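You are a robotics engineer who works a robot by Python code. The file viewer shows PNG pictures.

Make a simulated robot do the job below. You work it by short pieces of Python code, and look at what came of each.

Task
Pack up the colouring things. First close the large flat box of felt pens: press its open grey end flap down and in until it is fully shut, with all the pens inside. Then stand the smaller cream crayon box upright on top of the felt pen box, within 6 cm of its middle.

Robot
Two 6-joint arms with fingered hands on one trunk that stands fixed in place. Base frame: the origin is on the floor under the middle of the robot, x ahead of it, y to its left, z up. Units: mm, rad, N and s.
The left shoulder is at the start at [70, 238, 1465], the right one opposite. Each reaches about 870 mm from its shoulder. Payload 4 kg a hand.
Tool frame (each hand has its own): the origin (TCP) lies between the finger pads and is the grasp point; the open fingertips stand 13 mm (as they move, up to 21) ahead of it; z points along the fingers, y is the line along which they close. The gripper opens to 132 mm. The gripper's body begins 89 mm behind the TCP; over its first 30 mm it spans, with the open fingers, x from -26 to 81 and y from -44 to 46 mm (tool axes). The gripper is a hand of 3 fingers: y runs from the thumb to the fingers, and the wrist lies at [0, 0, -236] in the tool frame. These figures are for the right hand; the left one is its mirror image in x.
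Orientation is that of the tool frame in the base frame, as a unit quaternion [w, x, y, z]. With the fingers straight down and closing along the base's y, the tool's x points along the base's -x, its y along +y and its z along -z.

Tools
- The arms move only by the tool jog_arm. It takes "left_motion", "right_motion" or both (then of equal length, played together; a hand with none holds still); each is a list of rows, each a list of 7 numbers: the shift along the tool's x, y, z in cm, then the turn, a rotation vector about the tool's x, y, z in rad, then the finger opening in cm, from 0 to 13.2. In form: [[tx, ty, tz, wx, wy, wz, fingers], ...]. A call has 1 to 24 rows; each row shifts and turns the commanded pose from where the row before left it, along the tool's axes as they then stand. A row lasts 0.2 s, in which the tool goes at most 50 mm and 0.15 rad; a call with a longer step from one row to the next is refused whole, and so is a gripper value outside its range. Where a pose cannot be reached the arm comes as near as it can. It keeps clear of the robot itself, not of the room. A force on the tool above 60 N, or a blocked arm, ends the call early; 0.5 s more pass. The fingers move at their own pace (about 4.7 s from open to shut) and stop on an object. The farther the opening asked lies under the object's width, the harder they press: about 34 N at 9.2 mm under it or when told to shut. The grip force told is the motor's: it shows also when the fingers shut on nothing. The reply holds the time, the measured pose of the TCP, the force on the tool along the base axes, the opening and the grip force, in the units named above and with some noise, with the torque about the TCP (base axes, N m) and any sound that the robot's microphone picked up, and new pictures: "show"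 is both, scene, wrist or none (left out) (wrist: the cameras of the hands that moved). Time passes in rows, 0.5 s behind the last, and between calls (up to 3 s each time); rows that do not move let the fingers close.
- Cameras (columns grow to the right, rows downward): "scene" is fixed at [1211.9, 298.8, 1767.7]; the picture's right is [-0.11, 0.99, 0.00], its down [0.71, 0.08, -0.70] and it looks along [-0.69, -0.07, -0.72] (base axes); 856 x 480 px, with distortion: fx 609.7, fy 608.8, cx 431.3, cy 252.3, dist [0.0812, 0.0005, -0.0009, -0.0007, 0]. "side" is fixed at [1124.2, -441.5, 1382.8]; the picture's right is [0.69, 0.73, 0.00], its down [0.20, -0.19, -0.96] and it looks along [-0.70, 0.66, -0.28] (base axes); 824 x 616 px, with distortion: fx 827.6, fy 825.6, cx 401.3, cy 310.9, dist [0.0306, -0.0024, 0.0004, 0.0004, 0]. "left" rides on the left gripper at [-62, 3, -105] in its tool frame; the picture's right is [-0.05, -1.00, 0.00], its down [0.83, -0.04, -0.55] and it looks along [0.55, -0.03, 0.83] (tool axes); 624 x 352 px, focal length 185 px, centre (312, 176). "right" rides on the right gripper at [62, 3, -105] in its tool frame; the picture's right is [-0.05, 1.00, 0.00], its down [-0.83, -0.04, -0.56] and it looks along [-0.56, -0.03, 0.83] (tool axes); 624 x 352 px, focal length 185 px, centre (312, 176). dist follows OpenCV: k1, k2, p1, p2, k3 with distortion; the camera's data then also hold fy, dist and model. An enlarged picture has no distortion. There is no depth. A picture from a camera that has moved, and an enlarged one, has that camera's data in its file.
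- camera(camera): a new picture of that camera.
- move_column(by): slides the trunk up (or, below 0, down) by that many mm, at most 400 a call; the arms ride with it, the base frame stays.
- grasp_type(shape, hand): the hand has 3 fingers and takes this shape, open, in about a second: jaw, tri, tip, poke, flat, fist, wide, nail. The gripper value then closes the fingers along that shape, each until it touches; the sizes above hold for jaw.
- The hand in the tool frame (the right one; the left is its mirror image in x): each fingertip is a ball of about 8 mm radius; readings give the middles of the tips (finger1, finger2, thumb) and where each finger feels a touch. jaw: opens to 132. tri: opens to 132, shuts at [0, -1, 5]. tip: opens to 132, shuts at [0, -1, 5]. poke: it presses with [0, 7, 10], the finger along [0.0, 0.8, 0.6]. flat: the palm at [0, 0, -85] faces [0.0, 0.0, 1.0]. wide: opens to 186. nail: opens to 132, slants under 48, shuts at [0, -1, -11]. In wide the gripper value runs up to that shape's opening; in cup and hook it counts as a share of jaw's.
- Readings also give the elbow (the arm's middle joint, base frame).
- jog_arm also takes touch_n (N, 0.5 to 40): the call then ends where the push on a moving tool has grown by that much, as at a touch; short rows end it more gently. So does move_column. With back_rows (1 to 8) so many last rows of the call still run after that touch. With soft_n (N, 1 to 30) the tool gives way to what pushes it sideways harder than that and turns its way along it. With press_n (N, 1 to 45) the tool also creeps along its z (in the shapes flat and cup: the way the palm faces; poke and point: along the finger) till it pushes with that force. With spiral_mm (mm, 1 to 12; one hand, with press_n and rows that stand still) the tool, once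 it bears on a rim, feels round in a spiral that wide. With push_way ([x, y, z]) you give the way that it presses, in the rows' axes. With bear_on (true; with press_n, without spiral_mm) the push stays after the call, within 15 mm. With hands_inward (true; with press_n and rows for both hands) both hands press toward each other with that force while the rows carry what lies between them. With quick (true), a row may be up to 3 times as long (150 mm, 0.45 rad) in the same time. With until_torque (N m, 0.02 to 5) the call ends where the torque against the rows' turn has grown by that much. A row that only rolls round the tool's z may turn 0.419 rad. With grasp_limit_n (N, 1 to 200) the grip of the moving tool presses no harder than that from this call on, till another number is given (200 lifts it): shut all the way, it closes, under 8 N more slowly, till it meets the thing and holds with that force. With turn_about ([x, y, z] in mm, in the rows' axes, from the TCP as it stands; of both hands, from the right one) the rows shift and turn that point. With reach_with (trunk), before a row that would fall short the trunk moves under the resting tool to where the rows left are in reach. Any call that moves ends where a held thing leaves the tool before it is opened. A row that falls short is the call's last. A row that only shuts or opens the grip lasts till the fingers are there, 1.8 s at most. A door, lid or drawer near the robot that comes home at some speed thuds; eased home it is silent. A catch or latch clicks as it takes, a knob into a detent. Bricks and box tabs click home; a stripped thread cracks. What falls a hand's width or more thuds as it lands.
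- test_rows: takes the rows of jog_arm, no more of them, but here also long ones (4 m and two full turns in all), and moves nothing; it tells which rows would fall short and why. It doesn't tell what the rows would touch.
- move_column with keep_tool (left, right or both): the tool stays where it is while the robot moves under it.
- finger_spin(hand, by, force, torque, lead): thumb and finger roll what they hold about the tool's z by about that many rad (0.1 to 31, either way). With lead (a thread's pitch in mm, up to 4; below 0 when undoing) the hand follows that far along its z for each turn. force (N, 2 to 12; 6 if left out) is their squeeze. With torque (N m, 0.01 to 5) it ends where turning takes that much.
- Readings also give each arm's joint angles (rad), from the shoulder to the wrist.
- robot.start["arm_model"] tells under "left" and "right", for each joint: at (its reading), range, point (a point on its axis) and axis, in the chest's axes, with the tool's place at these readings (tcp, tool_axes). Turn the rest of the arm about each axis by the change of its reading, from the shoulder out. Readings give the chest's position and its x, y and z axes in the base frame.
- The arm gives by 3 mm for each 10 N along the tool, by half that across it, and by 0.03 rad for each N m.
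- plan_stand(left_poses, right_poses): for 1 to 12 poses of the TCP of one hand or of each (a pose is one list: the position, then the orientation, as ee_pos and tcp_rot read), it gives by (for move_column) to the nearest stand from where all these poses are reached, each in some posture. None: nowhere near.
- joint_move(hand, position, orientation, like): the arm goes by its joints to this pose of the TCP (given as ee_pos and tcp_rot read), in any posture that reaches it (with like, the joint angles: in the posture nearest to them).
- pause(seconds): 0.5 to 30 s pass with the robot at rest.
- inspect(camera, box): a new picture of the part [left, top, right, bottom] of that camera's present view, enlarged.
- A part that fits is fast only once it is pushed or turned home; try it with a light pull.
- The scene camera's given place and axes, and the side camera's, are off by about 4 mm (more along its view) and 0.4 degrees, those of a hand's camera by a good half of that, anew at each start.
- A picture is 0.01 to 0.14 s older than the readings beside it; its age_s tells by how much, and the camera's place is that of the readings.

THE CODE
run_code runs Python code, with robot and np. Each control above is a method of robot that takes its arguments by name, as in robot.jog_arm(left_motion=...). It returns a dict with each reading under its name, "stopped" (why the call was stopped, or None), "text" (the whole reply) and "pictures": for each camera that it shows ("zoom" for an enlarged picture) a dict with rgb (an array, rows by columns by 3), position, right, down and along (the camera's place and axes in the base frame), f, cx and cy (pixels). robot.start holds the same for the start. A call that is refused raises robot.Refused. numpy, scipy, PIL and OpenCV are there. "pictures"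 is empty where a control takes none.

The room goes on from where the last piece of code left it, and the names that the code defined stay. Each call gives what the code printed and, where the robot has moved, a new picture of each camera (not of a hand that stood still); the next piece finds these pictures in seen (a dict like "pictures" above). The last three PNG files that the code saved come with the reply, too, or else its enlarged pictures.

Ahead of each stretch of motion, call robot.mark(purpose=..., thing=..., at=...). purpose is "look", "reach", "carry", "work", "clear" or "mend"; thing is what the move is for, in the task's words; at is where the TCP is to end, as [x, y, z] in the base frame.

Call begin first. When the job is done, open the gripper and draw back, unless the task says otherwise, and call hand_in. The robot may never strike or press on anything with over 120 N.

Request:
begin()

```text
The code runs in /workdir/runs/start0.
time: 0.0
left_ee_pos: [371.5, 497.4, 1062.2]
left_tcp_rot: [0.0, 0.001, 1.0, -0.001]
left_contact_force: [0.1, 0.3, -0.1]
left_torque: [0.0, 0.0, 0.02]
left_opening: 132.1
left_finger_force: 0.1
left_shape: jaw
left_fingertips: [[-12.0, 73.9, 4.9], [12.0, 73.7, 5.0], [-0.1, -75.2, 3.8]]
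left_joint angles: [-0.468, 1.524, 0.0, 1.857, 1.384, -1.136, 1.887]
left_elbow: [89.6, 558.2, 1435.9]
right_ee_pos: [657.0, -236.4, 1159.8]
right_tcp_rot: [-0.001, 0.0, 1.0, -0.001]
right_contact_force: [1.2, 0.0, -0.5]
right_torque: [0.03, -0.02, 0.01]
right_opening: 131.7
right_finger_force: 0.1
right_shape: jaw
right_fingertips: [[11.8, 73.9, 4.5], [-12.4, 73.1, 5.1], [0.0, -75.1, 3.5]]
right_joint angles: [0.962, 0.0, 0.0, 0.998, 0.0, -1.96, -1.571]
right_elbow: [347.4, -236.8, 1305.9]
trunk travel left (down, up): [-910.0, 30.0]
chest position: [3.7, 2.3, 1464.6]
chest axes: [[1.0, 0.0, -0.0027], [0.0, 1.0, -0.0012], [0.0027, 0.0012, 1.0]]
at 0 s; pictures: scene, right, left, side
```

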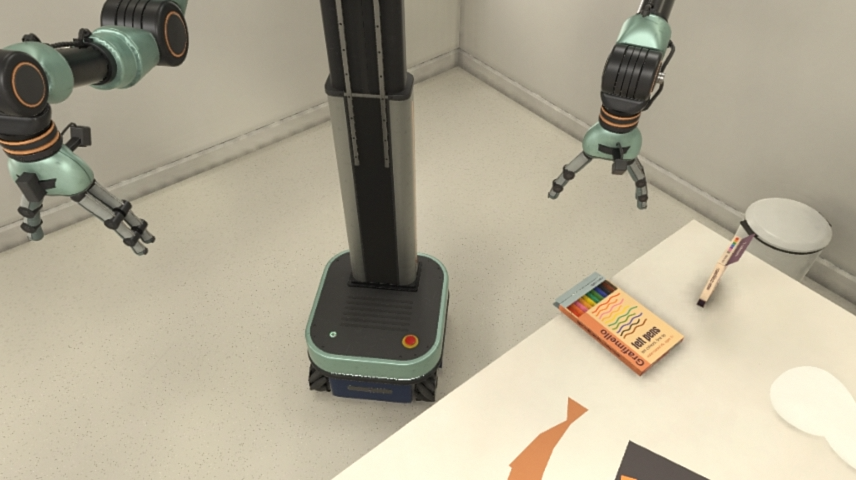

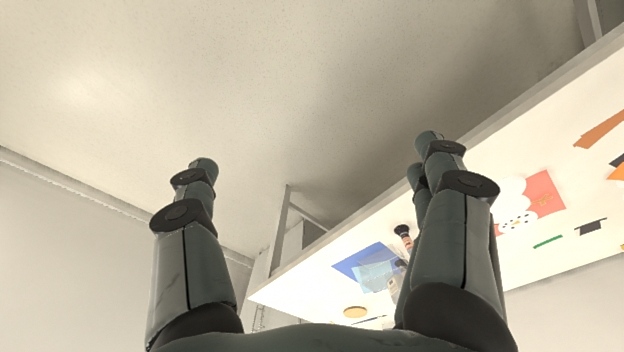

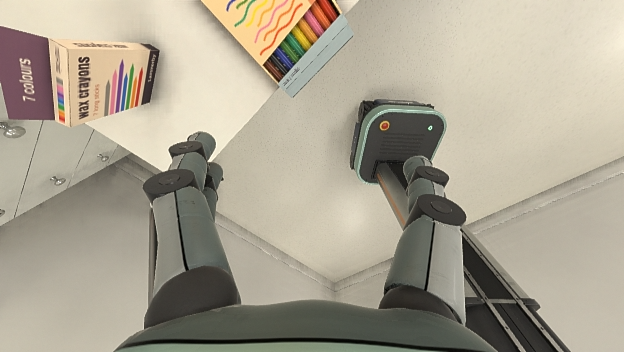

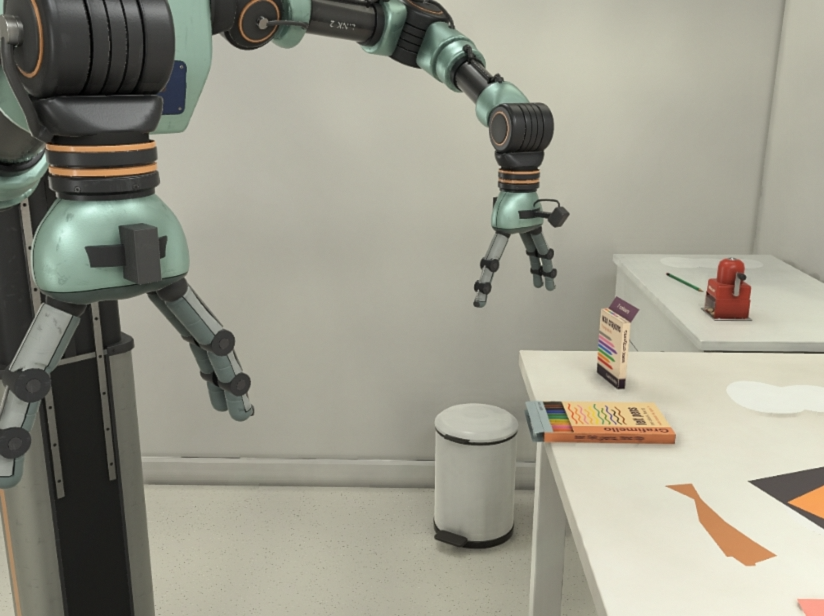

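```python
print(robot.start.keys())
for k,v in robot.start['pictures'].items():
    print(k,{a:b for a,b in v.items() if a!='rgb'})
print(robot.start['arm_model'])
from PIL import Image
Z={}
def zoom(cam,box,name):
    r=robot.inspect(camera=cam,box=box)
    p=r['pictures']['zoom']; Z[name]=p
    Image.fromarray(p['rgb']).save(name+'.png')
    print(name,p['rgb'].shape,{a:b for a,b in p.items() if a!='rgb'})
    return p
zoom('scene',[535,255,705,385],'s1')
zoom('side',[510,370,690,470],'d1')
zoom('left',[190,0,380,110],'l1')
```

```text
dict_keys(['stopped', 'text', 'time', 'left_ee_pos', 'left_tcp_rot', 'left_contact_force', 'left_torque', 'left_opening', 'left_finger_force', 'left_shape', 'left_fingertips', 'left_joint angles', 'left_elbow', 'right_ee_pos', 'right_tcp_rot', 'right_contact_force', 'right_torque', 'right_opening', 'right_finger_force', 'right_shape', 'right_fingertips', 'right_joint angles', 'right_elbow', 'trunk travel left (down, up)', 'chest position', 'chest axes', 'pictures', 'arm_model'])
scene {'position': array([1211.9,  298.8, 1767.7]), 'right': array([-0.1077,  0.9942,  0.    ]), 'down': array([ 0.7144,  0.0774, -0.6954]), 'along': array([-0.6914, -0.0749, -0.7186]), 'f': 609.7, 'cx': 431.3, 'cy': 252.3, 'fy': 608.8, 'dist': array([ 0.0812,  0.0005, -0.0009, -0.0007,  0.    ]), 'model': 'radial', 'age_s': 0.073}
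right {'position': array([ 594.6, -232.9, 1264.6]), 'right': array([0.0512, 0.9987, 0.001 ]), 'down': array([ 0.831 , -0.0432,  0.5547]), 'along': array([ 0.554 , -0.0275, -0.8321]), 'f': 185.0, 'cx': 312.0, 'cy': 176.0, 'age_s': 0.024}
left {'position': array([ 434.2,  502.4, 1166.8]), 'right': array([ 5.260e-02, -9.987e-01,  8.000e-04]), 'down': array([-0.8298, -0.0432,  0.5562]), 'along': array([-0.5555, -0.03  , -0.831 ]), 'f': 185.0, 'cx': 312.0, 'cy': 176.0, 'age_s': 0.049}
side {'position': array([1124.2, -441.5, 1382.8]), 'right': array([0.6865, 0.7271, 0.    ]), 'down': array([ 0.2046, -0.1932, -0.9596]), 'along': array([-0.6977,  0.6588, -0.2814]), 'f': 827.6, 'cx': 401.3, 'cy': 310.9, 'fy': 825.6, 'dist': array([ 0.0306, -0.0024,  0.0004,  0.0004,  0.    ]), 'model': 'radial', 'age_s': 0.095}
{'left': {'at': [-0.46705, 1.52297, 0.0, 1.85738, 1.3837, -1.13673, 1.88705], 'range': [[-1.15192, 2.96706], [-0.40143, 2.56563], [0.0, 0.0], [0.03491, 2.51327], [-2.86234, 2.86234], [-2.00713, 2.00713], [-3.00197, 3.00197]], 'point': [[66.1, 166.2, 0.8], [66.1, 236.0, 0.9], [64.0, 332.0, -3.1], [85.9, 556.2, -25.9], [180.1, 556.4, -73.0], [365.4, 495.9, -162.6], [365.6, 496.0, -217.6]], 'axis': [[0.0, -1.0, -0.0012], [0.8941, 0.0005, -0.4478], [0.0, 0.0, 0.0], [-0.4473, -0.0469, -0.8932], [-0.8638, 0.2818, 0.4178], [-0.3113, -0.9503, -0.0025], [-0.0038, -0.0014, 1.0]], 'slides': [False, False, False, False, False, False, False], 'tcp': [366.3, 496.3, -399.0], 'tool_axes': [[-1.0, 0.0002, -0.0038], [0.0002, 1.0, 0.0014], [0.0038, 0.0014, -1.0]]}, 'right': {'at': [0.96185, 0.00052, 0.0, 0.9992, 0.00052, -1.95931, -1.5708], 'range': [[-1.15192, 2.96706], [-0.40143, 2.56563], [0.0, 0.0], [0.03491, 2.51327], [-2.86234, 2.86234], [-2.00713, 2.00713], [-3.00197, 3.00197]], 'point':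 [[66.1, -169.6, 0.4], [66.1, -239.4, 0.3], [145.1, -239.4, -54.5], [346.5, -239.4, -157.7], [451.2, -239.4, -146.7], [649.4, -239.6, -64.6], [649.6, -239.5, -119.6]], 'axis': [[0.0, -1.0, -0.0012], [-0.5698, 0.001, -0.8218], [0.0, 0.0, 0.0], [-0.0004, -1.0, -0.0009], [0.9238, -0.0007, 0.3828], [-0.0002, -1.0, -0.0013], [0.0044, 0.0013, -1.0]], 'slides': [False, False, False, False, False, False, False], 'tcp': [650.4, -239.3, -300.9], 'tool_axes': [[-1.0, 0.0002, -0.0044], [0.0002, 1.0, 0.0013], [0.0044, 0.0013, -1.0]]}}
s1 (479, 856, 3) {'position': array([1211.9,  298.8, 1767.7]), 'right': array([-0.1077,  0.9942,  0.    ]), 'down': array([ 0.7144,  0.0774, -0.6954]), 'along': array([-0.6914, -0.0749, -0.7186]), 'f': 2255.9, 'cx': -261.9, 'cy': -10.2, 'age_s': 0.073}
d1 (613, 824, 3) {'position': array([1124.2, -441.5, 1382.8]), 'right': array([0.6865, 0.7271, 0.    ]), 'down': array([ 0.2046, -0.1932, -0.9596]), 'along': array([-0.6977,  0.6588, -0.2814]), 'f': 3810.0, 'cx': -499.6, 'cy': -195.6, 'age_s': 0.095}
l1 (352, 624, 3) {'position': array([ 434.2,  502.4, 1166.8]), 'right': array([ 5.260e-02, -9.987e-01,  8.000e-04]), 'down': array([-0.8298, -0.0432,  0.5562]), 'along': array([-0.5555, -0.03  , -0.831 ]), 'f': 592.0, 'cx': 398.4, 'cy': 563.2, 'age_s': 0.049}
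at 0 s; pictures: s1.png, d1.png, l1.png
```

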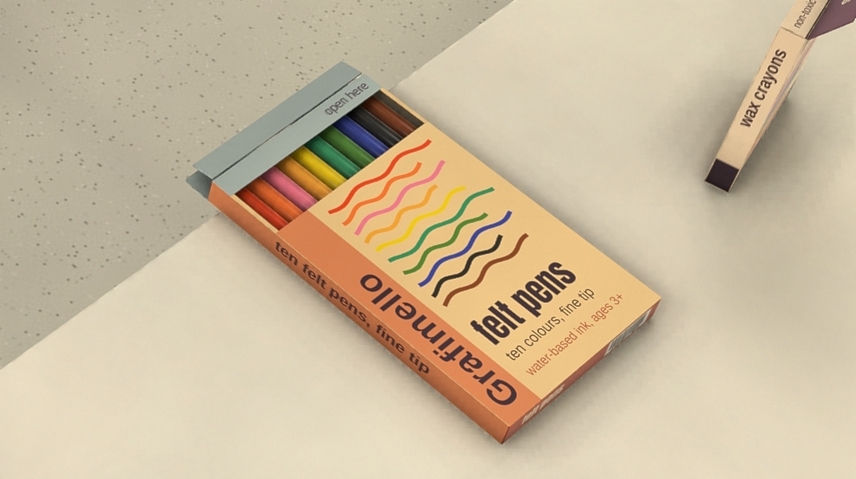

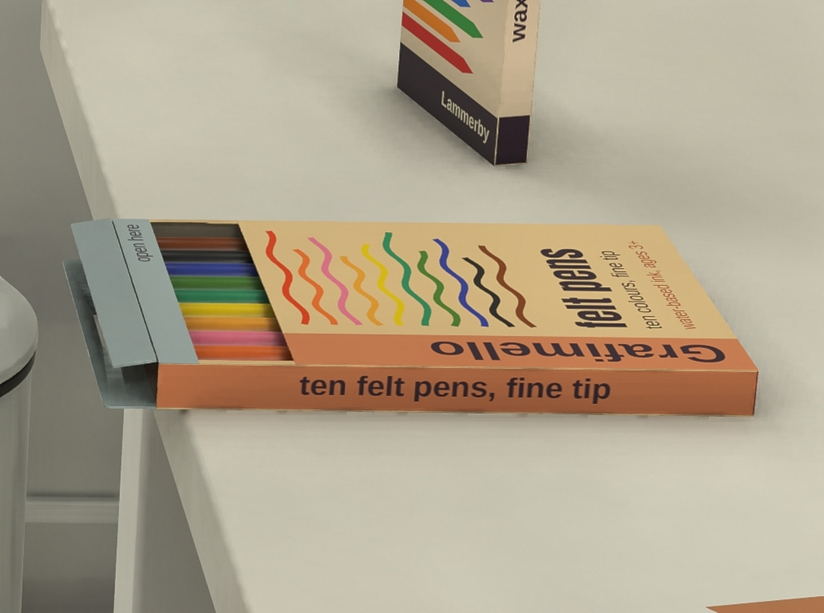

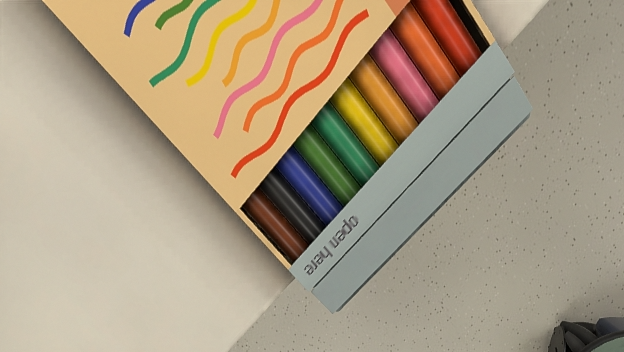

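```python
zoom('side',[515,392,575,452],'d2')
zoom('scene',[545,265,615,320],'s2')
zoom('side',[570,290,660,400],'d3')
```

```text
d2 (613, 824, 3) {'position': array([1124.2, -441.5, 1382.8]), 'right': array([0.6865, 0.7271, 0.    ]), 'down': array([ 0.2046, -0.1932, -0.9596]), 'along': array([-0.6977,  0.6588, -0.2814]), 'f': 8440.6, 'cx': -1050.8, 'cy': -827.1, 'age_s': 0.095}
s2 (479, 856, 3) {'position': array([1211.9,  298.8, 1767.7]), 'right': array([-0.1077,  0.9942,  0.    ]), 'down': array([ 0.7144,  0.0774, -0.6954]), 'along': array([-0.6914, -0.0749, -0.7186]), 'f': 5318.4, 'cx': -862.4, 'cy': -110.5, 'age_s': 0.073}
d3 (613, 824, 3) {'position': array([1124.2, -441.5, 1382.8]), 'right': array([0.6865, 0.7271, 0.    ]), 'down': array([ 0.2046, -0.1932, -0.9596]), 'along': array([-0.6977,  0.6588, -0.2814]), 'f': 4607.9, 'cx': -774.8, 'cy': 116.6, 'age_s': 0.095}
at 0 s; pictures: d2.png, s2.png, d3.png
```

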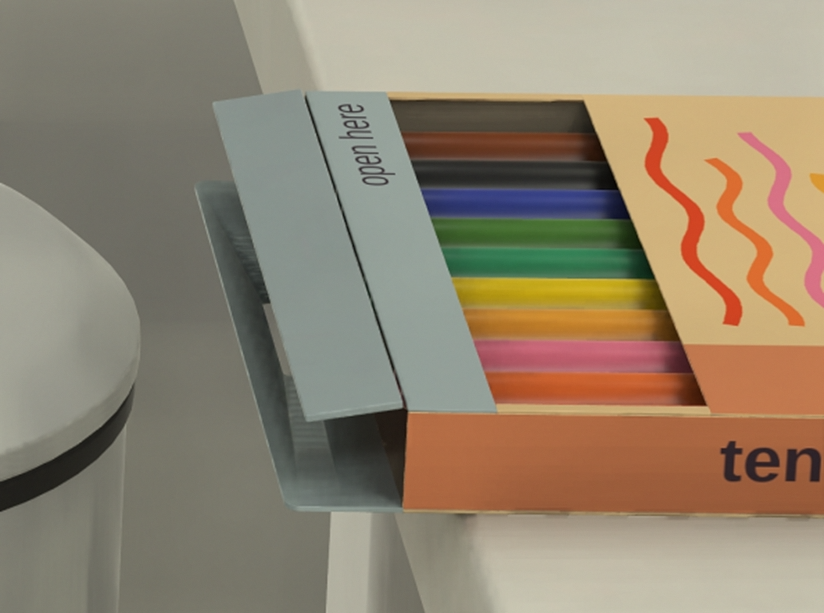

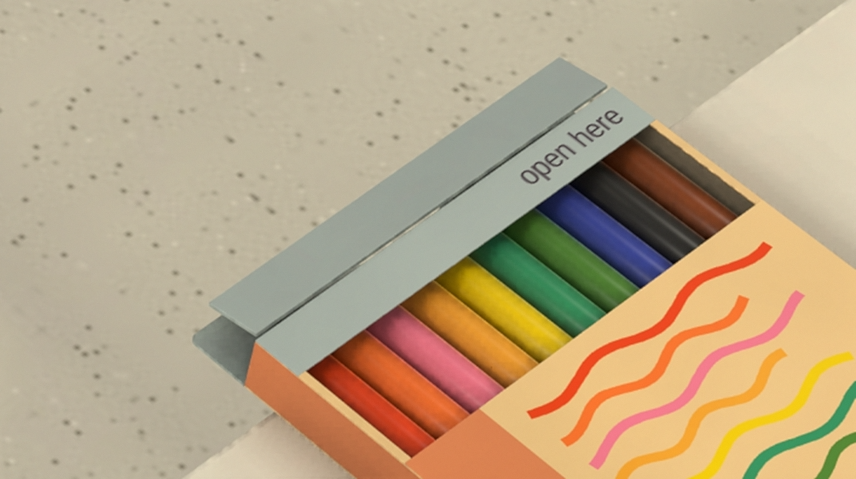

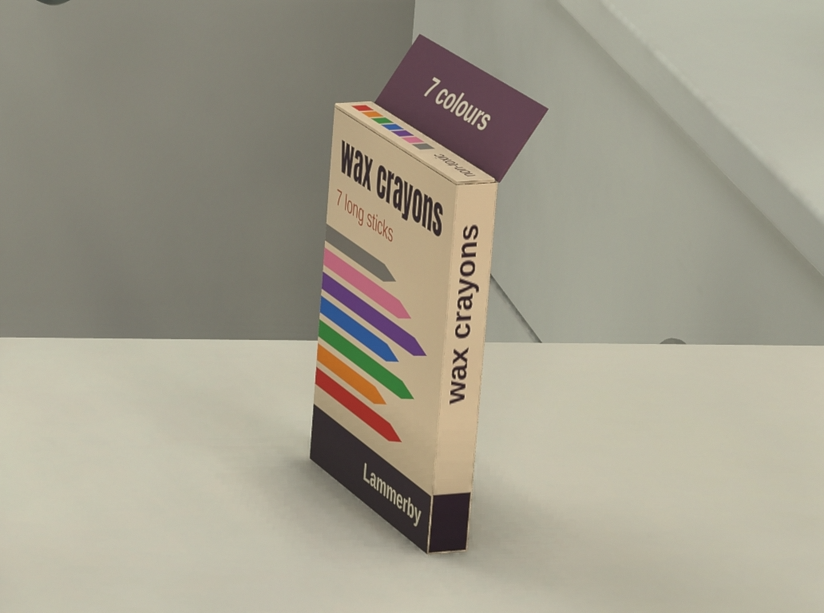

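```python
zoom('scene',[670,210,780,320],'s3')
zoom('left',[0,10,180,140],'l2')
zoom('left',[265,5,365,105],'l3')
```

```text
s3 (479, 856, 3) {'position': array([1211.9,  298.8, 1767.7]), 'right': array([-0.1077,  0.9942,  0.    ]), 'down': array([ 0.7144,  0.0774, -0.6954]), 'along': array([-0.6914, -0.0749, -0.7186]), 'f': 2683.5, 'cx': -840.4, 'cy': 183.8, 'age_s': 0.073}
l2 (352, 624, 3) {'position': array([ 434.2,  502.4, 1166.8]), 'right': array([ 5.260e-02, -9.987e-01,  8.000e-04]), 'down': array([-0.8298, -0.0432,  0.5562]), 'along': array([-0.5555, -0.03  , -0.831 ]), 'f': 500.9, 'cx': 844.8, 'cy': 449.5, 'age_s': 0.049}
l3 (352, 624, 3) {'position': array([ 434.2,  502.4, 1166.8]), 'right': array([ 5.260e-02, -9.987e-01,  8.000e-04]), 'down': array([-0.8298, -0.0432,  0.5562]), 'along': array([-0.5555, -0.03  , -0.831 ]), 'f': 651.2, 'cx': 301.4, 'cy': 601.9, 'age_s': 0.049}
at 0 s; pictures: s3.png, l2.png, l3.png
```

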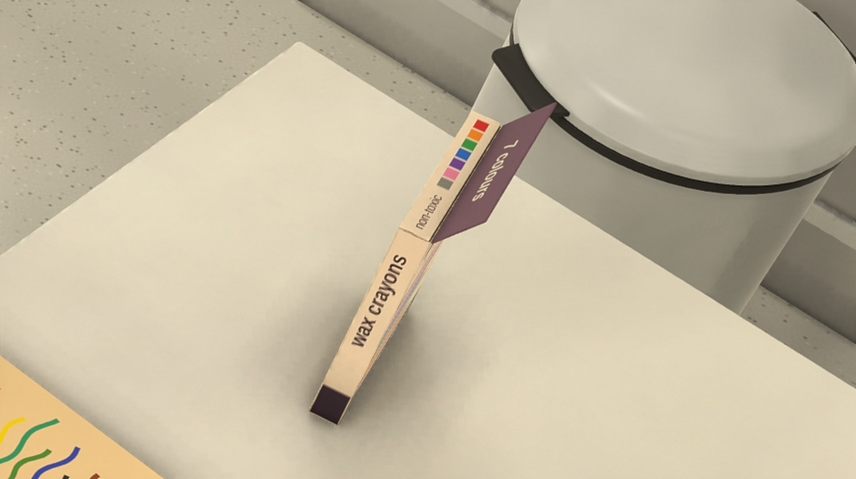

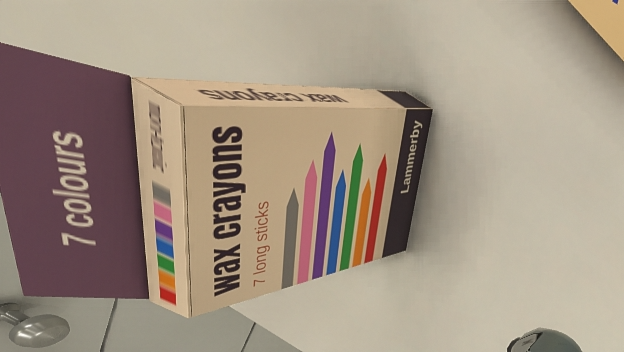

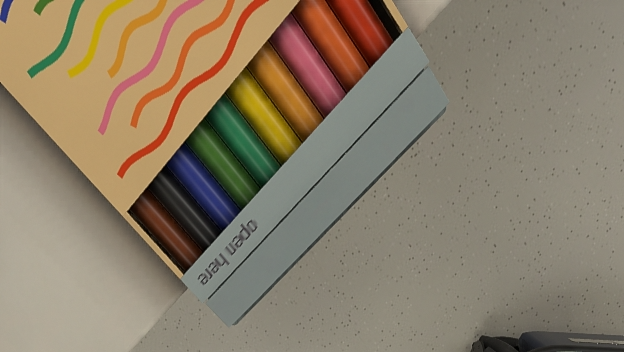

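```python
def ray(p,u,v):
    d=p['along']+p['right']*(u-p['cx'])/p['f']+p['down']*(v-p['cy'])/p.get('fy',p['f'])
    return np.array(p['position'],float),d/np.linalg.norm(d)
def tri(*obs):
    A=np.zeros((3,3));b=np.zeros(3);R=[]
    for n,u,v in obs:
        o,d=ray(Z[n] if isinstance(n,str) else n,u,v);M=np.eye(3)-np.outer(d,d);A+=M;b+=M@o;R.append((o,M))
    x=np.linalg.solve(A,b)
    return x,[round(float(np.linalg.norm(M@(x-o))),1) for o,M in R]
def onz(n,u,v,z):
    o,d=ray(Z[n] if isinstance(n,str) else n,u,v);return o+d*(z-o[2])/d[2]
def proj(n,P):
    p=Z[n] if isinstance(n,str) else n
    q=np.array(P,float)-p['position'];w=q@p['along']
    return np.array([p['cx']+p['f']*(q@p['right'])/w,p['cy']+p.get('fy',p['f'])*(q@p['down'])/w])
np.set_printoptions(precision=1,suppress=True)
pts={
'hinge near':[('s2',256,337),('d2',407,410),('l3',428,66)],
'hinge far':[('s2',609,87),('d2',304,92),('l3',207,299)],
'flap tip near':[('s2',210,304),('d2',307,419),('l3',447,107)],
'flap tip far':[('s2',561,58),('d2',213,101),('l3',231,325)],
'bottom near':[('s2',245,384),('d2',403,511)],
'tab near':[('s2',191,338),('d2',287,511)],
'win near':[('s2',405,463),('d2',710,414)],
'win far':[('s2',755,205),('d2',584,100),('l3',127,210)],
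'back top near':[('s1',511,428),('d1',757,372)],
'back bot near':[('s1',502,443),('d1',754,415)],
'back top far':[('s1',661,299),('d1',659,225)],
'cr top front R':[('s3',400,227),('d3',456,183),('l2',184,106)],
'cr top back R':[('s3',432,241),('d3',498,181),('l2',132,77)],
'cr top front L':[('s3',474,111),('d3',335,103),('l2',190,317)],
'cr top back L':[('s3',502,124),('d3',374,101),('l2',149,298)],
'cr bot front R':[('s3',309,410),('d3',428,553),('l2',433,109)],
'cr bot back R':[('s3',337,425),('d3',466,550),('l2',406,91)],
'cr bot front L':[('d3',310,459),('l2',406,251)],
'cr tab R':[('s3',487,222),('d3',548,109)],
'cr tab L':[('s3',556,102),('d3',420,34),('l2',22,296)],
}
P={}
for k,o in pts.items():
    P[k],e=tri(*o);print(k,P[k],e, tri(*o[:2])[0])
print(onz('s3',298,42,P['cr bot front R'][2]))
```

```text
hinge near [466.  460.5 879.3] [1.7, 2.6, 1.1] [468.  459.6 880.7]
hinge far [388.1 538.9 882.3] [2.0, 1.8, 1.3] [386.9 540.7 881.3]
flap tip near [455.5 451.5 877. ] [1.5, 2.5, 1.2] [457.7 450.4 878.7]
flap tip far [378.4 529.5 880.5] [1.8, 1.5, 1.2] [377.  531.2 879.3]
bottom near [468.3 459.5 865.2] [1.8, 1.8] [468.3 459.5 865.2]
tab near [456.4 448.4 864.8] [1.9, 1.9] [456.4 448.4 864.8]
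win near [498.5 489.4 880.7] [1.6, 1.6] [498.5 489.4 880.7]
win far [418.  568.7 881. ] [1.4, 2.2, 1.9] [418.4 569.6 881.1]
back top near [600.  590.9 879.6] [1.1, 1.1] [600.  590.9 879.6]
back bot near [600.1 590.2 865.8] [1.9, 1.9] [600.1 590.2 865.8]
back top far [518.6 671.8 881. ] [1.0, 1.0] [518.6 671.8 881. ]
cr top front R [426.5 713.2 979.4] [2.6, 3.4, 5.1] [428.1 714.  982.2]
cr top back R [433.2 724.5 979.2] [2.7, 3.6, 5.2] [435.2 725.  982.3]
cr top front L [355.7 757.4 979.8] [3.0, 3.3, 5.6] [356.9 758.5 982.8]
cr top back L [362.9 767.4 980.1] [2.9, 3.5, 5.5] [364.6 767.9 983.4]
cr bot front R [427.  712.2 864.2] [2.4, 3.2, 4.1] [428.3 713.5 865.8]
cr bot back R [433.7 722.8 863.9] [2.2, 3.0, 4.1] [435.  724.  865.7]
cr bot front L [358.  752.7 864.6] [3.2, 3.2] [358.  752.7 864.6]
cr tab R [ 442.8  737.2 1003.4] [1.1, 1.1] [ 442.8  737.2 1003.4]
cr tab L [ 369.   781.  1000.5] [2.4, 3.5, 4.9] [ 371.4  780.5 1004. ]
[185.1 753.  864.2]
at 0 s; pictures: none, as the robot has not moved
```

```python
zoom('side',[450,210,580,320],'d4')
zoom('scene',[535,130,665,220],'s4')
zoom('side',[130,270,290,430],'d5')
from scipy.spatial.transform import Rotation as Rot
def Rq(q): return Rot.from_quat([q[1],q[2],q[3],q[0]]).as_matrix()
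def qR(R):
    x,y,z,w=Rot.from_matrix(R).as_quat();return [float(w),float(x),float(y),float(z)]
def tips(r,h='left'):
    return np.array(r[h+'_ee_pos'])+np.array(r[h+'_fingertips'])@Rq(r[h+'_tcp_rot']).T
for t in tips(robot.start): print(t,proj('d4',t),proj('s4',t))
for t in tips(robot.start,'right'): print(t,proj('d5',t))
```

```text
d4 (613, 824, 3) {'position': array([1124.2, -441.5, 1382.8]), 'right': array([0.7, 0.7, 0. ]), 'down': array([ 0.2, -0.2, -1. ]), 'along': array([-0.7,  0.7, -0.3]), 'f': 4604.5, 'cx': -219.9, 'cy': 562.2, 'age_s': 0.095}
s4 (479, 856, 3) {'position': array([1211.9,  298.8, 1767.7]), 'right': array([-0.1,  1. ,  0. ]), 'down': array([ 0.7,  0.1, -0.7]), 'along': array([-0.7, -0.1, -0.7]), 'f': 3250.1, 'cx': -462.9, 'cy': 648.9, 'age_s': 0.073}
d5 (613, 824, 3) {'position': array([1124.2, -441.5, 1382.8]), 'right': array([0.7, 0.7, 0. ]), 'down': array([ 0.2, -0.2, -1. ]), 'along': array([-0.7,  0.7, -0.3]), 'f': 3167.4, 'cx': 1142.3, 'cy': 156.6, 'age_s': 0.095}
[ 383.6  571.3 1057.2] [603.1 437. ] [638.2 415. ]
[ 359.6  571.1 1057.1] [533.4 421.5] [628.5 367.1]
[ 371.4  422.2 1058.6] [212.1 524.4] [177.8 355.2]
[ 645.2 -162.5 1155.2] [456.7 518.6]
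[ 669.4 -163.3 1154.5] [525.7 561.7]
[ 657.  -311.5 1156.5] [-365.2  799.7]
at 0 s; pictures: d4.png, s4.png, d5.png
```

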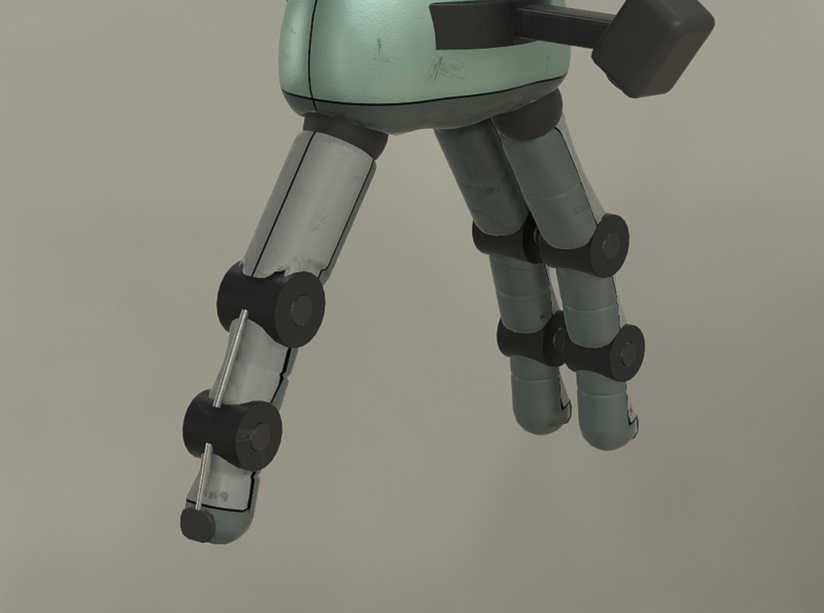

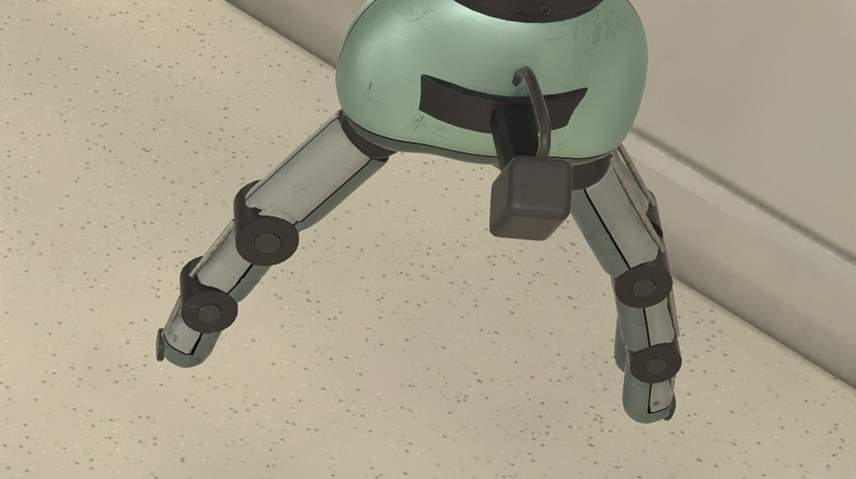

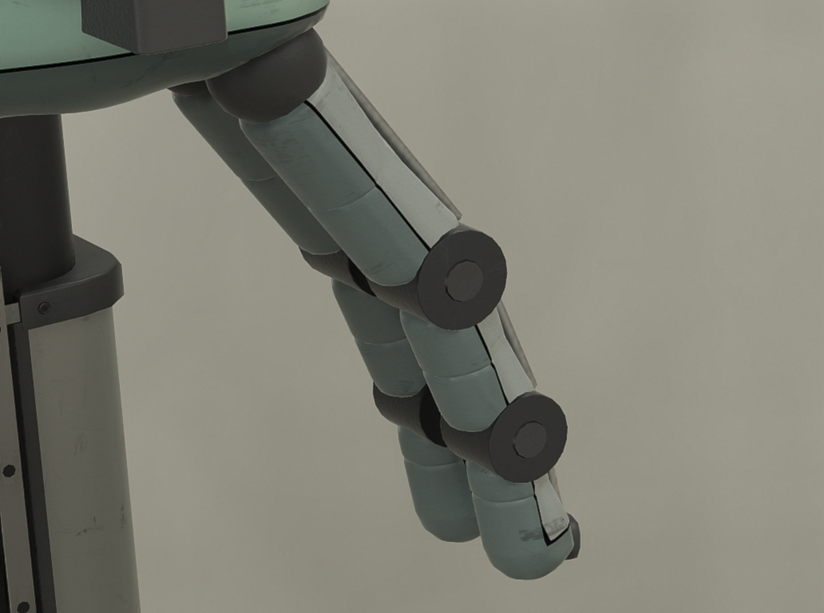

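```python
from scipy.optimize import least_squares
camof={'s':0,'d':1,'l':2}
def adj(p,c):
    R=Rot.from_rotvec(c[3:]).as_matrix();q=dict(p)
    q['position']=np.array(p['position'])+c[:3]
    for k in('right','down','along'):q[k]=R@p[k]
    return q
TL=tips(robot.start);TR=tips(robot.start,'right')
known=[(TL[0],'d4',606,422),(TL[1],'d4',539,407),(TL[2],'d4',221,513),(TL[0],'s4',646,399),(TL[1],'s4',636,350),(TL[2],'s4',186,343),(TR[0],'d5',446,503),(TR[1],'d5',521,537)]
names=list(pts)
def res(x):
    C=x[:18].reshape(3,6);X=x[18:].reshape(-1,3);r=[]
    for i,s in enumerate([1,1,.6]): r+=list(C[i,:3]/(4*s))+list(C[i,3:]/(0.006*s))
    def e(n,Pt,u,v,sg):
        p=adj(Z[n],C[camof[n[0]]]);w=(Pt-p['position'])@p['along']
        return list((proj(p,Pt)-[u,v])*w/p['f']/sg)
    for k,Pt in zip(names,X):
        for n,u,v in pts[k]: r+=e(n,Pt,u,v,0.6)
    for Pt,n,u,v in known: r+=e(n,Pt,u,v,0.8)
    D=dict(zip(names,X))
    for grp in(['hinge near','hinge far','win near','win far','back top near','back top far'],['bottom near','back bot near','cr bot front R','cr bot back R','cr bot front L']):
        z=np.array([D[g][2] for g in grp]);r+=list((z-z.mean())/0.4)
    return np.array(r)
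s=least_squares(res,np.r_[np.zeros(18),np.array([P[k] for k in names]).ravel()],x_scale='jac')
C=s.x[:18].reshape(3,6);P2=dict(zip(names,s.x[18:].reshape(-1,3)))
print(s.cost,C[:,:3],C[:,3:]*1000)
for k in names:print(k,P2[k])
Za={n:adj(Z[n],C[camof[n[0]]]) for n in Z}
zt=P2['bottom near'][2]
print('edge',onz(Za['s1'],0,369,zt),onz(Za['s1'],512,0,zt),onz(Za['s3'],298,42,zt))
print('joints finger',tri((Za['s4'],644,288),(Za['d4'],612,245)),tri((Za['s4'],655,365),(Za['d4'],629,353)))
print('joints thumb',tri((Za['s4'],267,243),(Za['d4'],302,309)),tri((Za['s4'],210,313),(Za['d4'],260,437)))
```

```text
19.7968082766087 [[-1.6  0.1 -1.7]
 [ 1.6  2.1 -3.5]
 [ 2.2  0.3  4.6]] [[ 1.5 -5.   3. ]
 [-1.   0.2  3. ]
 [-1.4 -0.5 -0.7]]
hinge near [468.3 458.8 875.9]
hinge far [388.1 539.1 876.3]
flap tip near [457.5 449.8 873.2]
flap tip far [378.5 529.2 875.1]
bottom near [469.2 458.4 860.6]
tab near [457.3 447.2 860.2]
win near [499.2 488.4 876. ]
win far [418.7 568.7 876.1]
back top near [600.5 590.  875.8]
back bot near [599.9 590.1 860.6]
back top far [518.2 671.4 876. ]
cr top front R [427.7 713.  977.2]
cr top back R [434.5 724.  977.2]
cr top front L [356.5 757.  977.6]
cr top back L [363.9 766.7 978.2]
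cr bot front R [427.8 712.8 860.6]
cr bot back R [434.7 723.2 860.6]
cr bot front L [356.4 756.6 860.4]
cr tab R [442.2 736.2 998.5]
cr tab L [370.9 779.3 999.5]
edge [584.2 356.2 860.6] [308.3 630.4 860.6] [189.7 750.1 860.6]
joints finger (array([ 392.7,  556.5, 1110.9]), [0.2, 0.2]) (array([ 391.7,  567.8, 1079. ]), [0.0, 0.0])
joints thumb (array([ 382.6,  440.5, 1110.2]), [0.1, 0.1]) (array([ 381.1,  427.3, 1078.6]), [0.1, 0.1])
at 0 s; pictures: none, as the robot has not moved
```

```python
from scipy.spatial.transform import Slerp
UP=np.array([0,0,1.])
H=(P2['hinge near']+P2['hinge far'])/2; B=(P2['back top near']+P2['back top far'])/2
u=B-H;u[2]=0;print('len',np.linalg.norm(u));u/=np.linalg.norm(u);w=np.cross(UP,u);MID=(H+B)/2
cw=(P2['cr top front L']+P2['cr top back L']+P2['cr bot front L']-P2['cr top front R']-P2['cr top back R']-P2['cr bot front R']);cw[2]=0;print('cw',np.linalg.norm(cw)/3);cw/=np.linalg.norm(cw)
cn=np.cross(cw,UP);CC=np.mean([P2[k] for k in names if k.startswith('cr top')],0)
np.set_printoptions(precision=3,suppress=True)
print(H,u,MID,cw,cn,CC)
def frame(y,z):
    z=z/np.linalg.norm(z);y=y-z*(y@z);y/=np.linalg.norm(y);return np.c_[np.cross(y,z),y,z]
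AM=robot.start['arm_model']['left'];chest=np.array(robot.start['chest position'])
def fk(q):
    R=np.eye(3);t=np.zeros(3);J=[]
    for i in range(7):
        p=np.array(AM['point'][i]);J.append(R@p+t+chest)
        Ri=Rot.from_rotvec(np.array(AM['axis'][i])*(q[i]-AM['at'][i])).as_matrix()
        t=t+R@(p-Ri@p);R=R@Ri
    return R@np.array(AM['tcp'])+t+chest,R@np.array(AM['tool_axes']).T,J
def ik(p,R,q0):
    def f(x):
        q=np.insert(x,2,0);a,b,_=fk(q);return np.r_[a-p,200*Rot.from_matrix(b@R.T).as_rotvec()]
    s=least_squares(f,np.delete(q0,2));return np.insert(s.x,2,0),s.cost
def follow(way,q):
    for (p0,R0),(p1,R1) in zip(way,way[1:]):
        sl=Slerp([0,1],Rot.from_matrix([R0,R1]));m=9
        for t in np.linspace(0,1,8)[1:]:
            q,c=ik(p0+(p1-p0)*t,sl(t).as_matrix(),q);m=min(m,abs(q[5]))
        print('  ',p1.round(),q.round(2),round(c,1),'min|q6|',round(m,2),'elbow',fk(q)[2][3].round())
r=robot.start
p0=np.array(r['left_ee_pos']);R0=Rq(r['left_tcp_rot']);q0=np.array(r['left_joint angles'])
RF=frame(u,-UP);RF2=frame(u,-UP+0.17*u)
for sg in(1,-1):
  for th in(30,45):
    z=cn*np.cos(np.radians(th))-UP*np.sin(np.radians(th));RG=frame(sg*cw,z);G=CC-35*UP
    print(sg,th)
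    follow([(p0,R0),(H+27*u+20*UP,RF),(H+27*u+14*UP,RF2),(G-80*z,RG),(G,RG),(MID+82*UP,RG),(MID+82*UP-100*z,RG)],q0)
```

```text
len 185.92371641855462
cw 83.35024585084965
[428.171 498.947 876.095] [0.706 0.709 0.   ] [493.77  564.815 875.994] [-0.853  0.522  0.   ] [ 0.522  0.853 -0.   ] [395.639 740.19  977.551]
1 30
   [447. 518. 896.] [ 0.22  0.6   0.    1.08  0.6  -1.39  0.51] 0.0 min|q6| 1.39 elbow [ 157.  420. 1214.]
   [447. 518. 890.] [ 0.08  0.6   0.    1.25  0.51 -1.25  0.63] 0.0 min|q6| 1.25 elbow [ 121.  419. 1204.]
   [359. 681. 983.] [-0.55  0.89  0.    1.59 -0.42 -0.88  3.43] 0.0 min|q6| 0.64 elbow [ -10.  488. 1278.]
   [396. 740. 943.] [-0.24  0.76  0.    1.16 -0.5  -0.6   3.31] 0.0 min|q6| 0.6 elbow [  45.  460. 1233.]
   [494. 565. 958.] [-0.05  0.39  0.    1.4  -0.67 -0.94  3.01] 0.0 min|q6| 0.67 elbow [  85.  359. 1167.]
   [ 449.  491. 1008.] [-0.24  0.28  0.    1.8  -0.72 -1.15  2.9 ] 0.0 min|q6| 0.98 elbow [  27.  328. 1159.]
1 45
   [447. 518. 896.] [ 0.22  0.6   0.    1.08  0.6  -1.39  0.51] 0.0 min|q6| 1.39 elbow [ 157.  420. 1214.]
   [447. 518. 890.] [ 0.08  0.6   0.    1.25  0.51 -1.25  0.63] 0.0 min|q6| 1.25 elbow [ 121.  419. 1204.]
   [366. 692. 999.] [-0.64  1.22  0.    1.63  0.16 -0.83  3.34] 0.0 min|q6| 0.73 elbow [  27.  539. 1358.]
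   [396. 740. 943.] [-0.23  0.89  0.    1.2   0.15 -0.65  2.84] 0.0 min|q6| 0.65 elbow [  53.  487. 1261.]
   [494. 565. 958.] [-0.01  0.5   0.    1.46 -0.22 -1.08  2.77] 0.0 min|q6| 0.73 elbow [  97.  392. 1184.]
   [ 457.  505. 1029.] [-0.16  0.51  0.    1.89 -0.22 -1.38  2.78] 0.0 min|q6| 1.13 elbow [  55.  396. 1185.]
-1 30
   [447. 518. 896.] [ 0.22  0.6   0.    1.08  0.6  -1.39  0.51] 0.0 min|q6| 1.39 elbow [ 157.  420. 1214.]
   [447. 518. 890.] [ 0.08  0.6   0.    1.25  0.51 -1.25  0.63] 0.0 min|q6| 1.25 elbow [ 121.  419. 1204.]
   [359. 681. 983.] [-0.55  0.89  0.    1.59 -0.42 -0.88  0.29] 0.0 min|q6| 0.88 elbow [ -10.  488. 1278.]
   [396. 740. 943.] [-0.24  0.76  0.    1.16 -0.5  -0.6   0.17] 0.0 min|q6| 0.6 elbow [  45.  460. 1233.]
   [494. 565. 958.] [-0.05  0.39  0.    1.4  -0.67 -0.94 -0.13] 0.0 min|q6| 0.67 elbow [  85.  359. 1167.]
   [ 449.  491. 1008.] [-0.24  0.28  0.    1.8  -0.72 -1.15 -0.24] 0.0 min|q6| 0.98 elbow [  27.  328. 1159.]
-1 45
   [447. 518. 896.] [ 0.22  0.6   0.    1.08  0.6  -1.39  0.51] 0.0 min|q6| 1.39 elbow [ 157.  420. 1214.]
   [447. 518. 890.] [ 0.08  0.6   0.    1.25  0.51 -1.25  0.63] 0.0 min|q6| 1.25 elbow [ 121.  419. 1204.]
   [366. 692. 999.] [-0.64  1.22  0.    1.63  0.16 -0.83  0.2 ] 0.0 min|q6| 0.83 elbow [  27.  539. 1359.]
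   [396. 740. 943.] [-0.23  0.89  0.    1.2   0.15 -0.65 -0.3 ] 0.0 min|q6| 0.65 elbow [  53.  487. 1261.]
   [494. 565. 958.] [-0.01  0.5   0.    1.47 -0.22 -1.08 -0.38] 0.0 min|q6| 0.73 elbow [  97.  392. 1184.]
   [ 457.  505. 1029.] [-0.16  0.51  0.    1.89 -0.22 -1.38 -0.37] 0.0 min|q6| 1.13 elbow [  55.  396. 1185.]
at 0 s; pictures: none, as the robot has not moved
```

```python
def pose(r): return np.array(r['left_ee_pos']),Rq(r['left_tcp_rot'])
def torows(p,R,seq):
    rows=[]
    for p1,R1,g in seq:
        rows.append([float(a) for a in np.r_[R.T@(p1-p)/10,Rot.from_matrix(R.T@R1).as_rotvec(),g/10]]);p,R=p1,R1
    return rows
def ease(t): return t*t*(3-2*t)
def bez(ps,t):
    ps=[np.array(a,float) for a in ps]
    while len(ps)>1: ps=[a+(b-a)*t for a,b in zip(ps,ps[1:])]
    return ps[0]
def path(ps,R0,R1,g,n):
    sl=Slerp([0,1],Rot.from_matrix([R0,R1]))
    return [(bez(ps,ease(t)),sl(ease(t)).as_matrix(),g) for t in np.linspace(0,1,n+1)[1:]]
T=H+27*u+31*UP
rows=torows(p0,R0,path([p0,T+60*UP,T],R0,RF,60,13))
print(robot.test_rows(left_motion=rows)['text'])
robot.mark(purpose='reach',thing='grey end flap of the felt pen box',at=T.tolist())
r=robot.jog_arm(left_motion=rows);print(r['text'])
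def box(p): d=p-H;return np.array([d@u,d@w,d[2]])
print([box(t) for t in tips(r)])
def zoom(cam,bx,name):
    p=robot.inspect(camera=cam,box=bx)['pictures']['zoom'];Z[name]=p
    Za[name]=adj(p,C[camof[name[0]]]) if cam!='left' else p
    Image.fromarray(p['rgb']).save(name+'.png');return p
zoom('side',[505,350,635,450],'d6');zoom('scene',[535,235,685,335],'s6')
for t in tips(r):print(proj(Za['d6'],t),proj(Za['s6'],t))
```

```text
every row is in reach
left fingertips at the last pose, as now bent (base frame): [[506.0, 563.0, 904.0], [488.0, 580.0, 904.0], [392.0, 466.0, 905.0]]
time: 3.7
left_ee_pos: [443.5, 518.3, 909.5]
left_tcp_rot: [-0.001, 0.379, 0.925, 0.001]
left_contact_force: [0.0, 0.4, 1.2]
left_torque: [0.01, 0.03, 0.0]
left_opening: 59.7
left_finger_force: 0.1
left_shape: jaw
left_fingertips: [[-12.4, 37.5, 6.4], [11.3, 37.8, 5.9], [0.4, -39.1, 3.9]]
left_joint angles: [0.176, 0.637, 0.0, 1.176, 0.628, -1.428, 0.559]
left_elbow: [147.1, 426.0, 1218.0]
right_ee_pos: [656.7, -236.6, 1159.9]
right_tcp_rot: [-0.001, 0.0, 1.0, -0.001]
right_contact_force: [-0.2, -0.6, -0.4]
right_torque: [-0.01, -0.01, -0.01]
right_opening: 131.7
right_finger_force: 0.0
right_shape: jaw
right_fingertips: [[11.8, 73.9, 4.5], [-12.4, 73.1, 5.1], [0.0, -75.1, 3.5]]
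right_joint angles: [0.96, 0.0, 0.0, 1.004, -0.002, -1.962, -1.571]
right_elbow: [347.4, -236.8, 1305.9]
left joints allow a turn about the tool's z of: [3.491, -2.443]
trunk travel left (down, up): [-910.0, 30.0]
chest position: [4.1, 1.9, 1464.5]
chest axes: [[1.0, 0.0, -0.0029], [0.0, 1.0, -0.0009], [0.0029, 0.0009, 1.0]]
[array([62.106, -9.377, 27.014]), array([62.272, 14.323, 27.576]), array([-14.568,   2.986,  29.464])]
[491.66  319.811] [413.85  322.781]
[475.129 280.451] [455.176 291.904]
[168.086 287.603] [284.025 185.375]
at 4 s; pictures: scene, left, side, d6.png, s6.png
```

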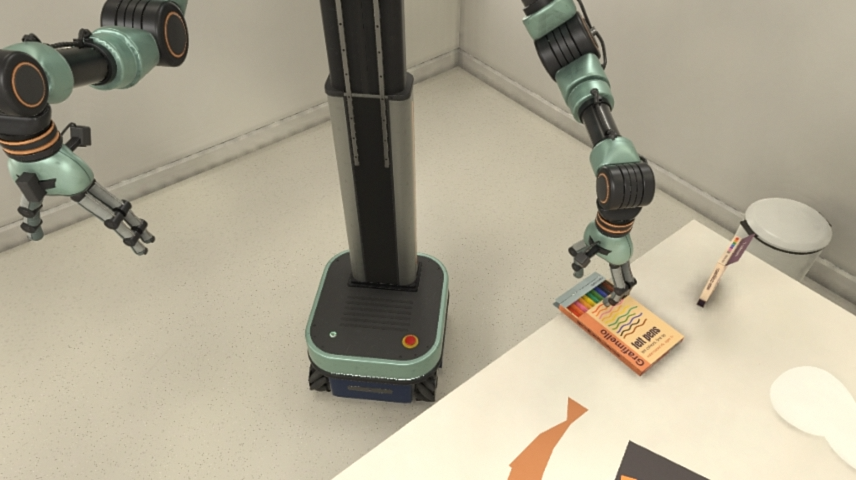

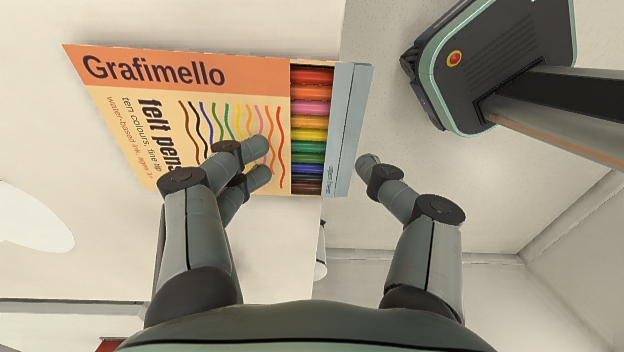

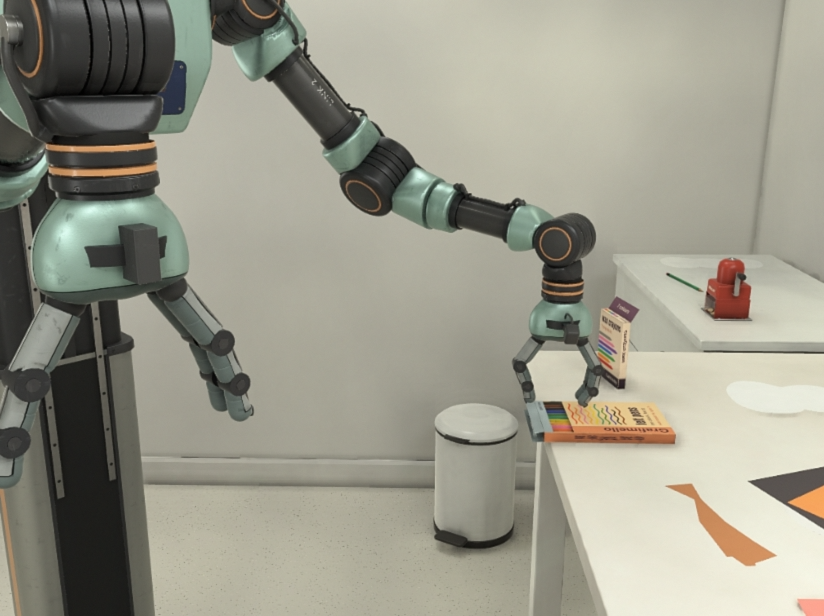

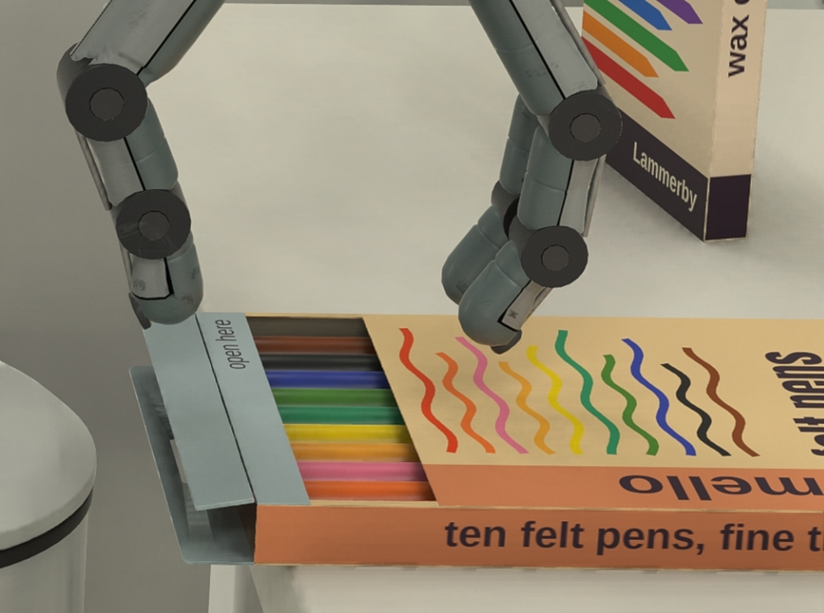

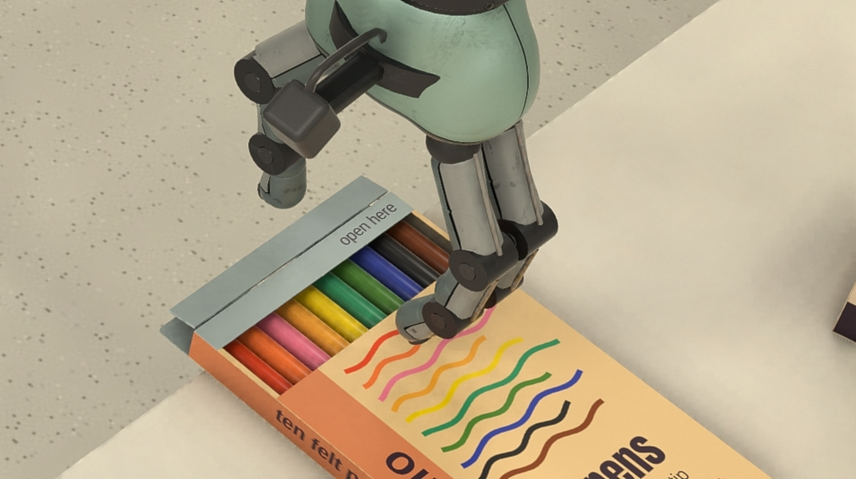

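```python
rr=robot.camera(camera='left');print(rr['text'])
p=zoom('left',[280,45,400,215],'l6');print(p['position'])
import cv2
im=p['rgb'].copy()
for k in ['hinge near','hinge far','flap tip near','flap tip far','win near','win far','tab near']:
    a=proj(p,P2[k]);cv2.circle(im,tuple(int(round(x)) for x in a),3,(255,0,0),1);print(k,a,box(P2[k]))
for t in tips(r):
    a=proj(p,t);cv2.circle(im,tuple(int(round(x)) for x in a),3,(0,255,0),1);print(a)
Image.fromarray(im).resize((1248,704),Image.LANCZOS).save('l6.png')
```

```text
taken
[ 490.9  478.3 1014.5]
hinge near [351.339  28.545] [ -0.107 -56.728  -0.207]
hinge far [302.981 313.62 ] [ 0.107 56.728  0.207]
flap tip near [392.707  36.043] [-14.062 -55.459  -2.884]
flap tip far [331.54  313.007] [-13.598  56.558  -0.987]
win near [211.149  14.918] [ 42.653 -57.733  -0.073]
win far [212.08  307.901] [42.784 55.939 -0.008]
tab near [388.477  28.585] [-16.082 -57.185 -15.877]
[141.016 197.895]
[147.514 262.891]
[377.519 248.56 ]
at 4 s; pictures: l6.png
```

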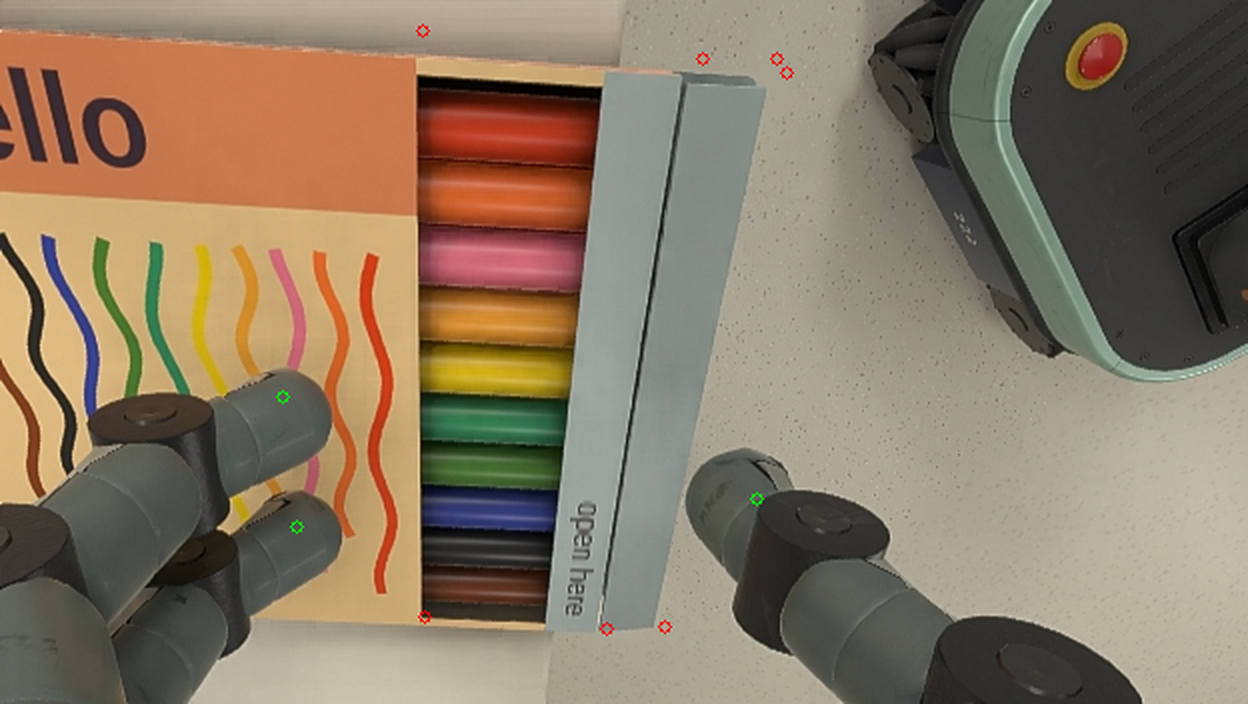

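```python
def rep(r):
    print('t',r['time'],'stop',r['stopped'],'pos',r['left_ee_pos'],'F',r['left_contact_force'],'M',r['left_torque'],'open',r['left_opening'],'grip',r['left_finger_force'])
    for l in r['text'].split('\n'):
        if not l.startswith(('right_','left_ee','left_tcp','left_contact_force:','left_torque','left_opening','left_finger_force','left_shape','left_joint','left_elbow','chest','trunk','time','left joints')):print('   ',l)
p,R=pose(r)
robot.mark(purpose='reach',thing='felt pen box (fingers steady its lid, thumb over the flap)',at=(p+2.3*u-19.5*UP).tolist())
r=robot.jog_arm(left_motion=[[0,.06,.35,.007,0,0,6],[0,.08,.6,.009,0,0,6],[0,.06,.55,.009,0,0,6],[0,.03,.3,.005,0,0,6]]);rep(r)
print([box(t) for t in tips(r)])
r=robot.jog_arm(left_motion=[[0,0,0,0,0,0,6]]*3,press_n=5);rep(r)
print([box(t) for t in tips(r)])
zoom('side',[515,380,605,450],'d7')
```

```text
t 4.8 stop None pos [446.7, 520.6, 891.7] F [-0.5, 0.0, 2.0] M [0.04, -0.04, -0.01] open 59.6 grip 0.0
    left_fingertips: [[-11.9, 38.4, 4.2], [11.9, 38.3, 5.0], [0.4, -39.1, 3.9]]
    left_touch: [[-11.0, 38.1, 14.9], [11.8, 37.4, 15.1], -]
[array([66.753, -9.609, 10.52 ]), array([66.545, 14.19 ,  9.7  ]), array([-10.764,   2.4  ,  12.62 ])]
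t 5.8 stop None pos [446.6, 520.5, 891.4] F [-0.6, -0.3, 4.6] M [0.12, -0.14, 0.02] open 59.8 grip 0.1
    left_mean force: [-0.23, -0.31, 4.58]
    left_fingertips: [[-11.9, 38.4, 4.2], [11.9, 38.3, 5.0], [0.4, -39.1, 3.9]]
    left_touch: [[-14.0, 37.7, 13.9], [10.2, 38.1, 14.1], -]
[array([66.621, -9.511, 10.066]), array([66.368, 14.291,  9.379]), array([-10.913,   2.347,  12.412])]
at 6 s; pictures: scene, left, side, d7.png
```

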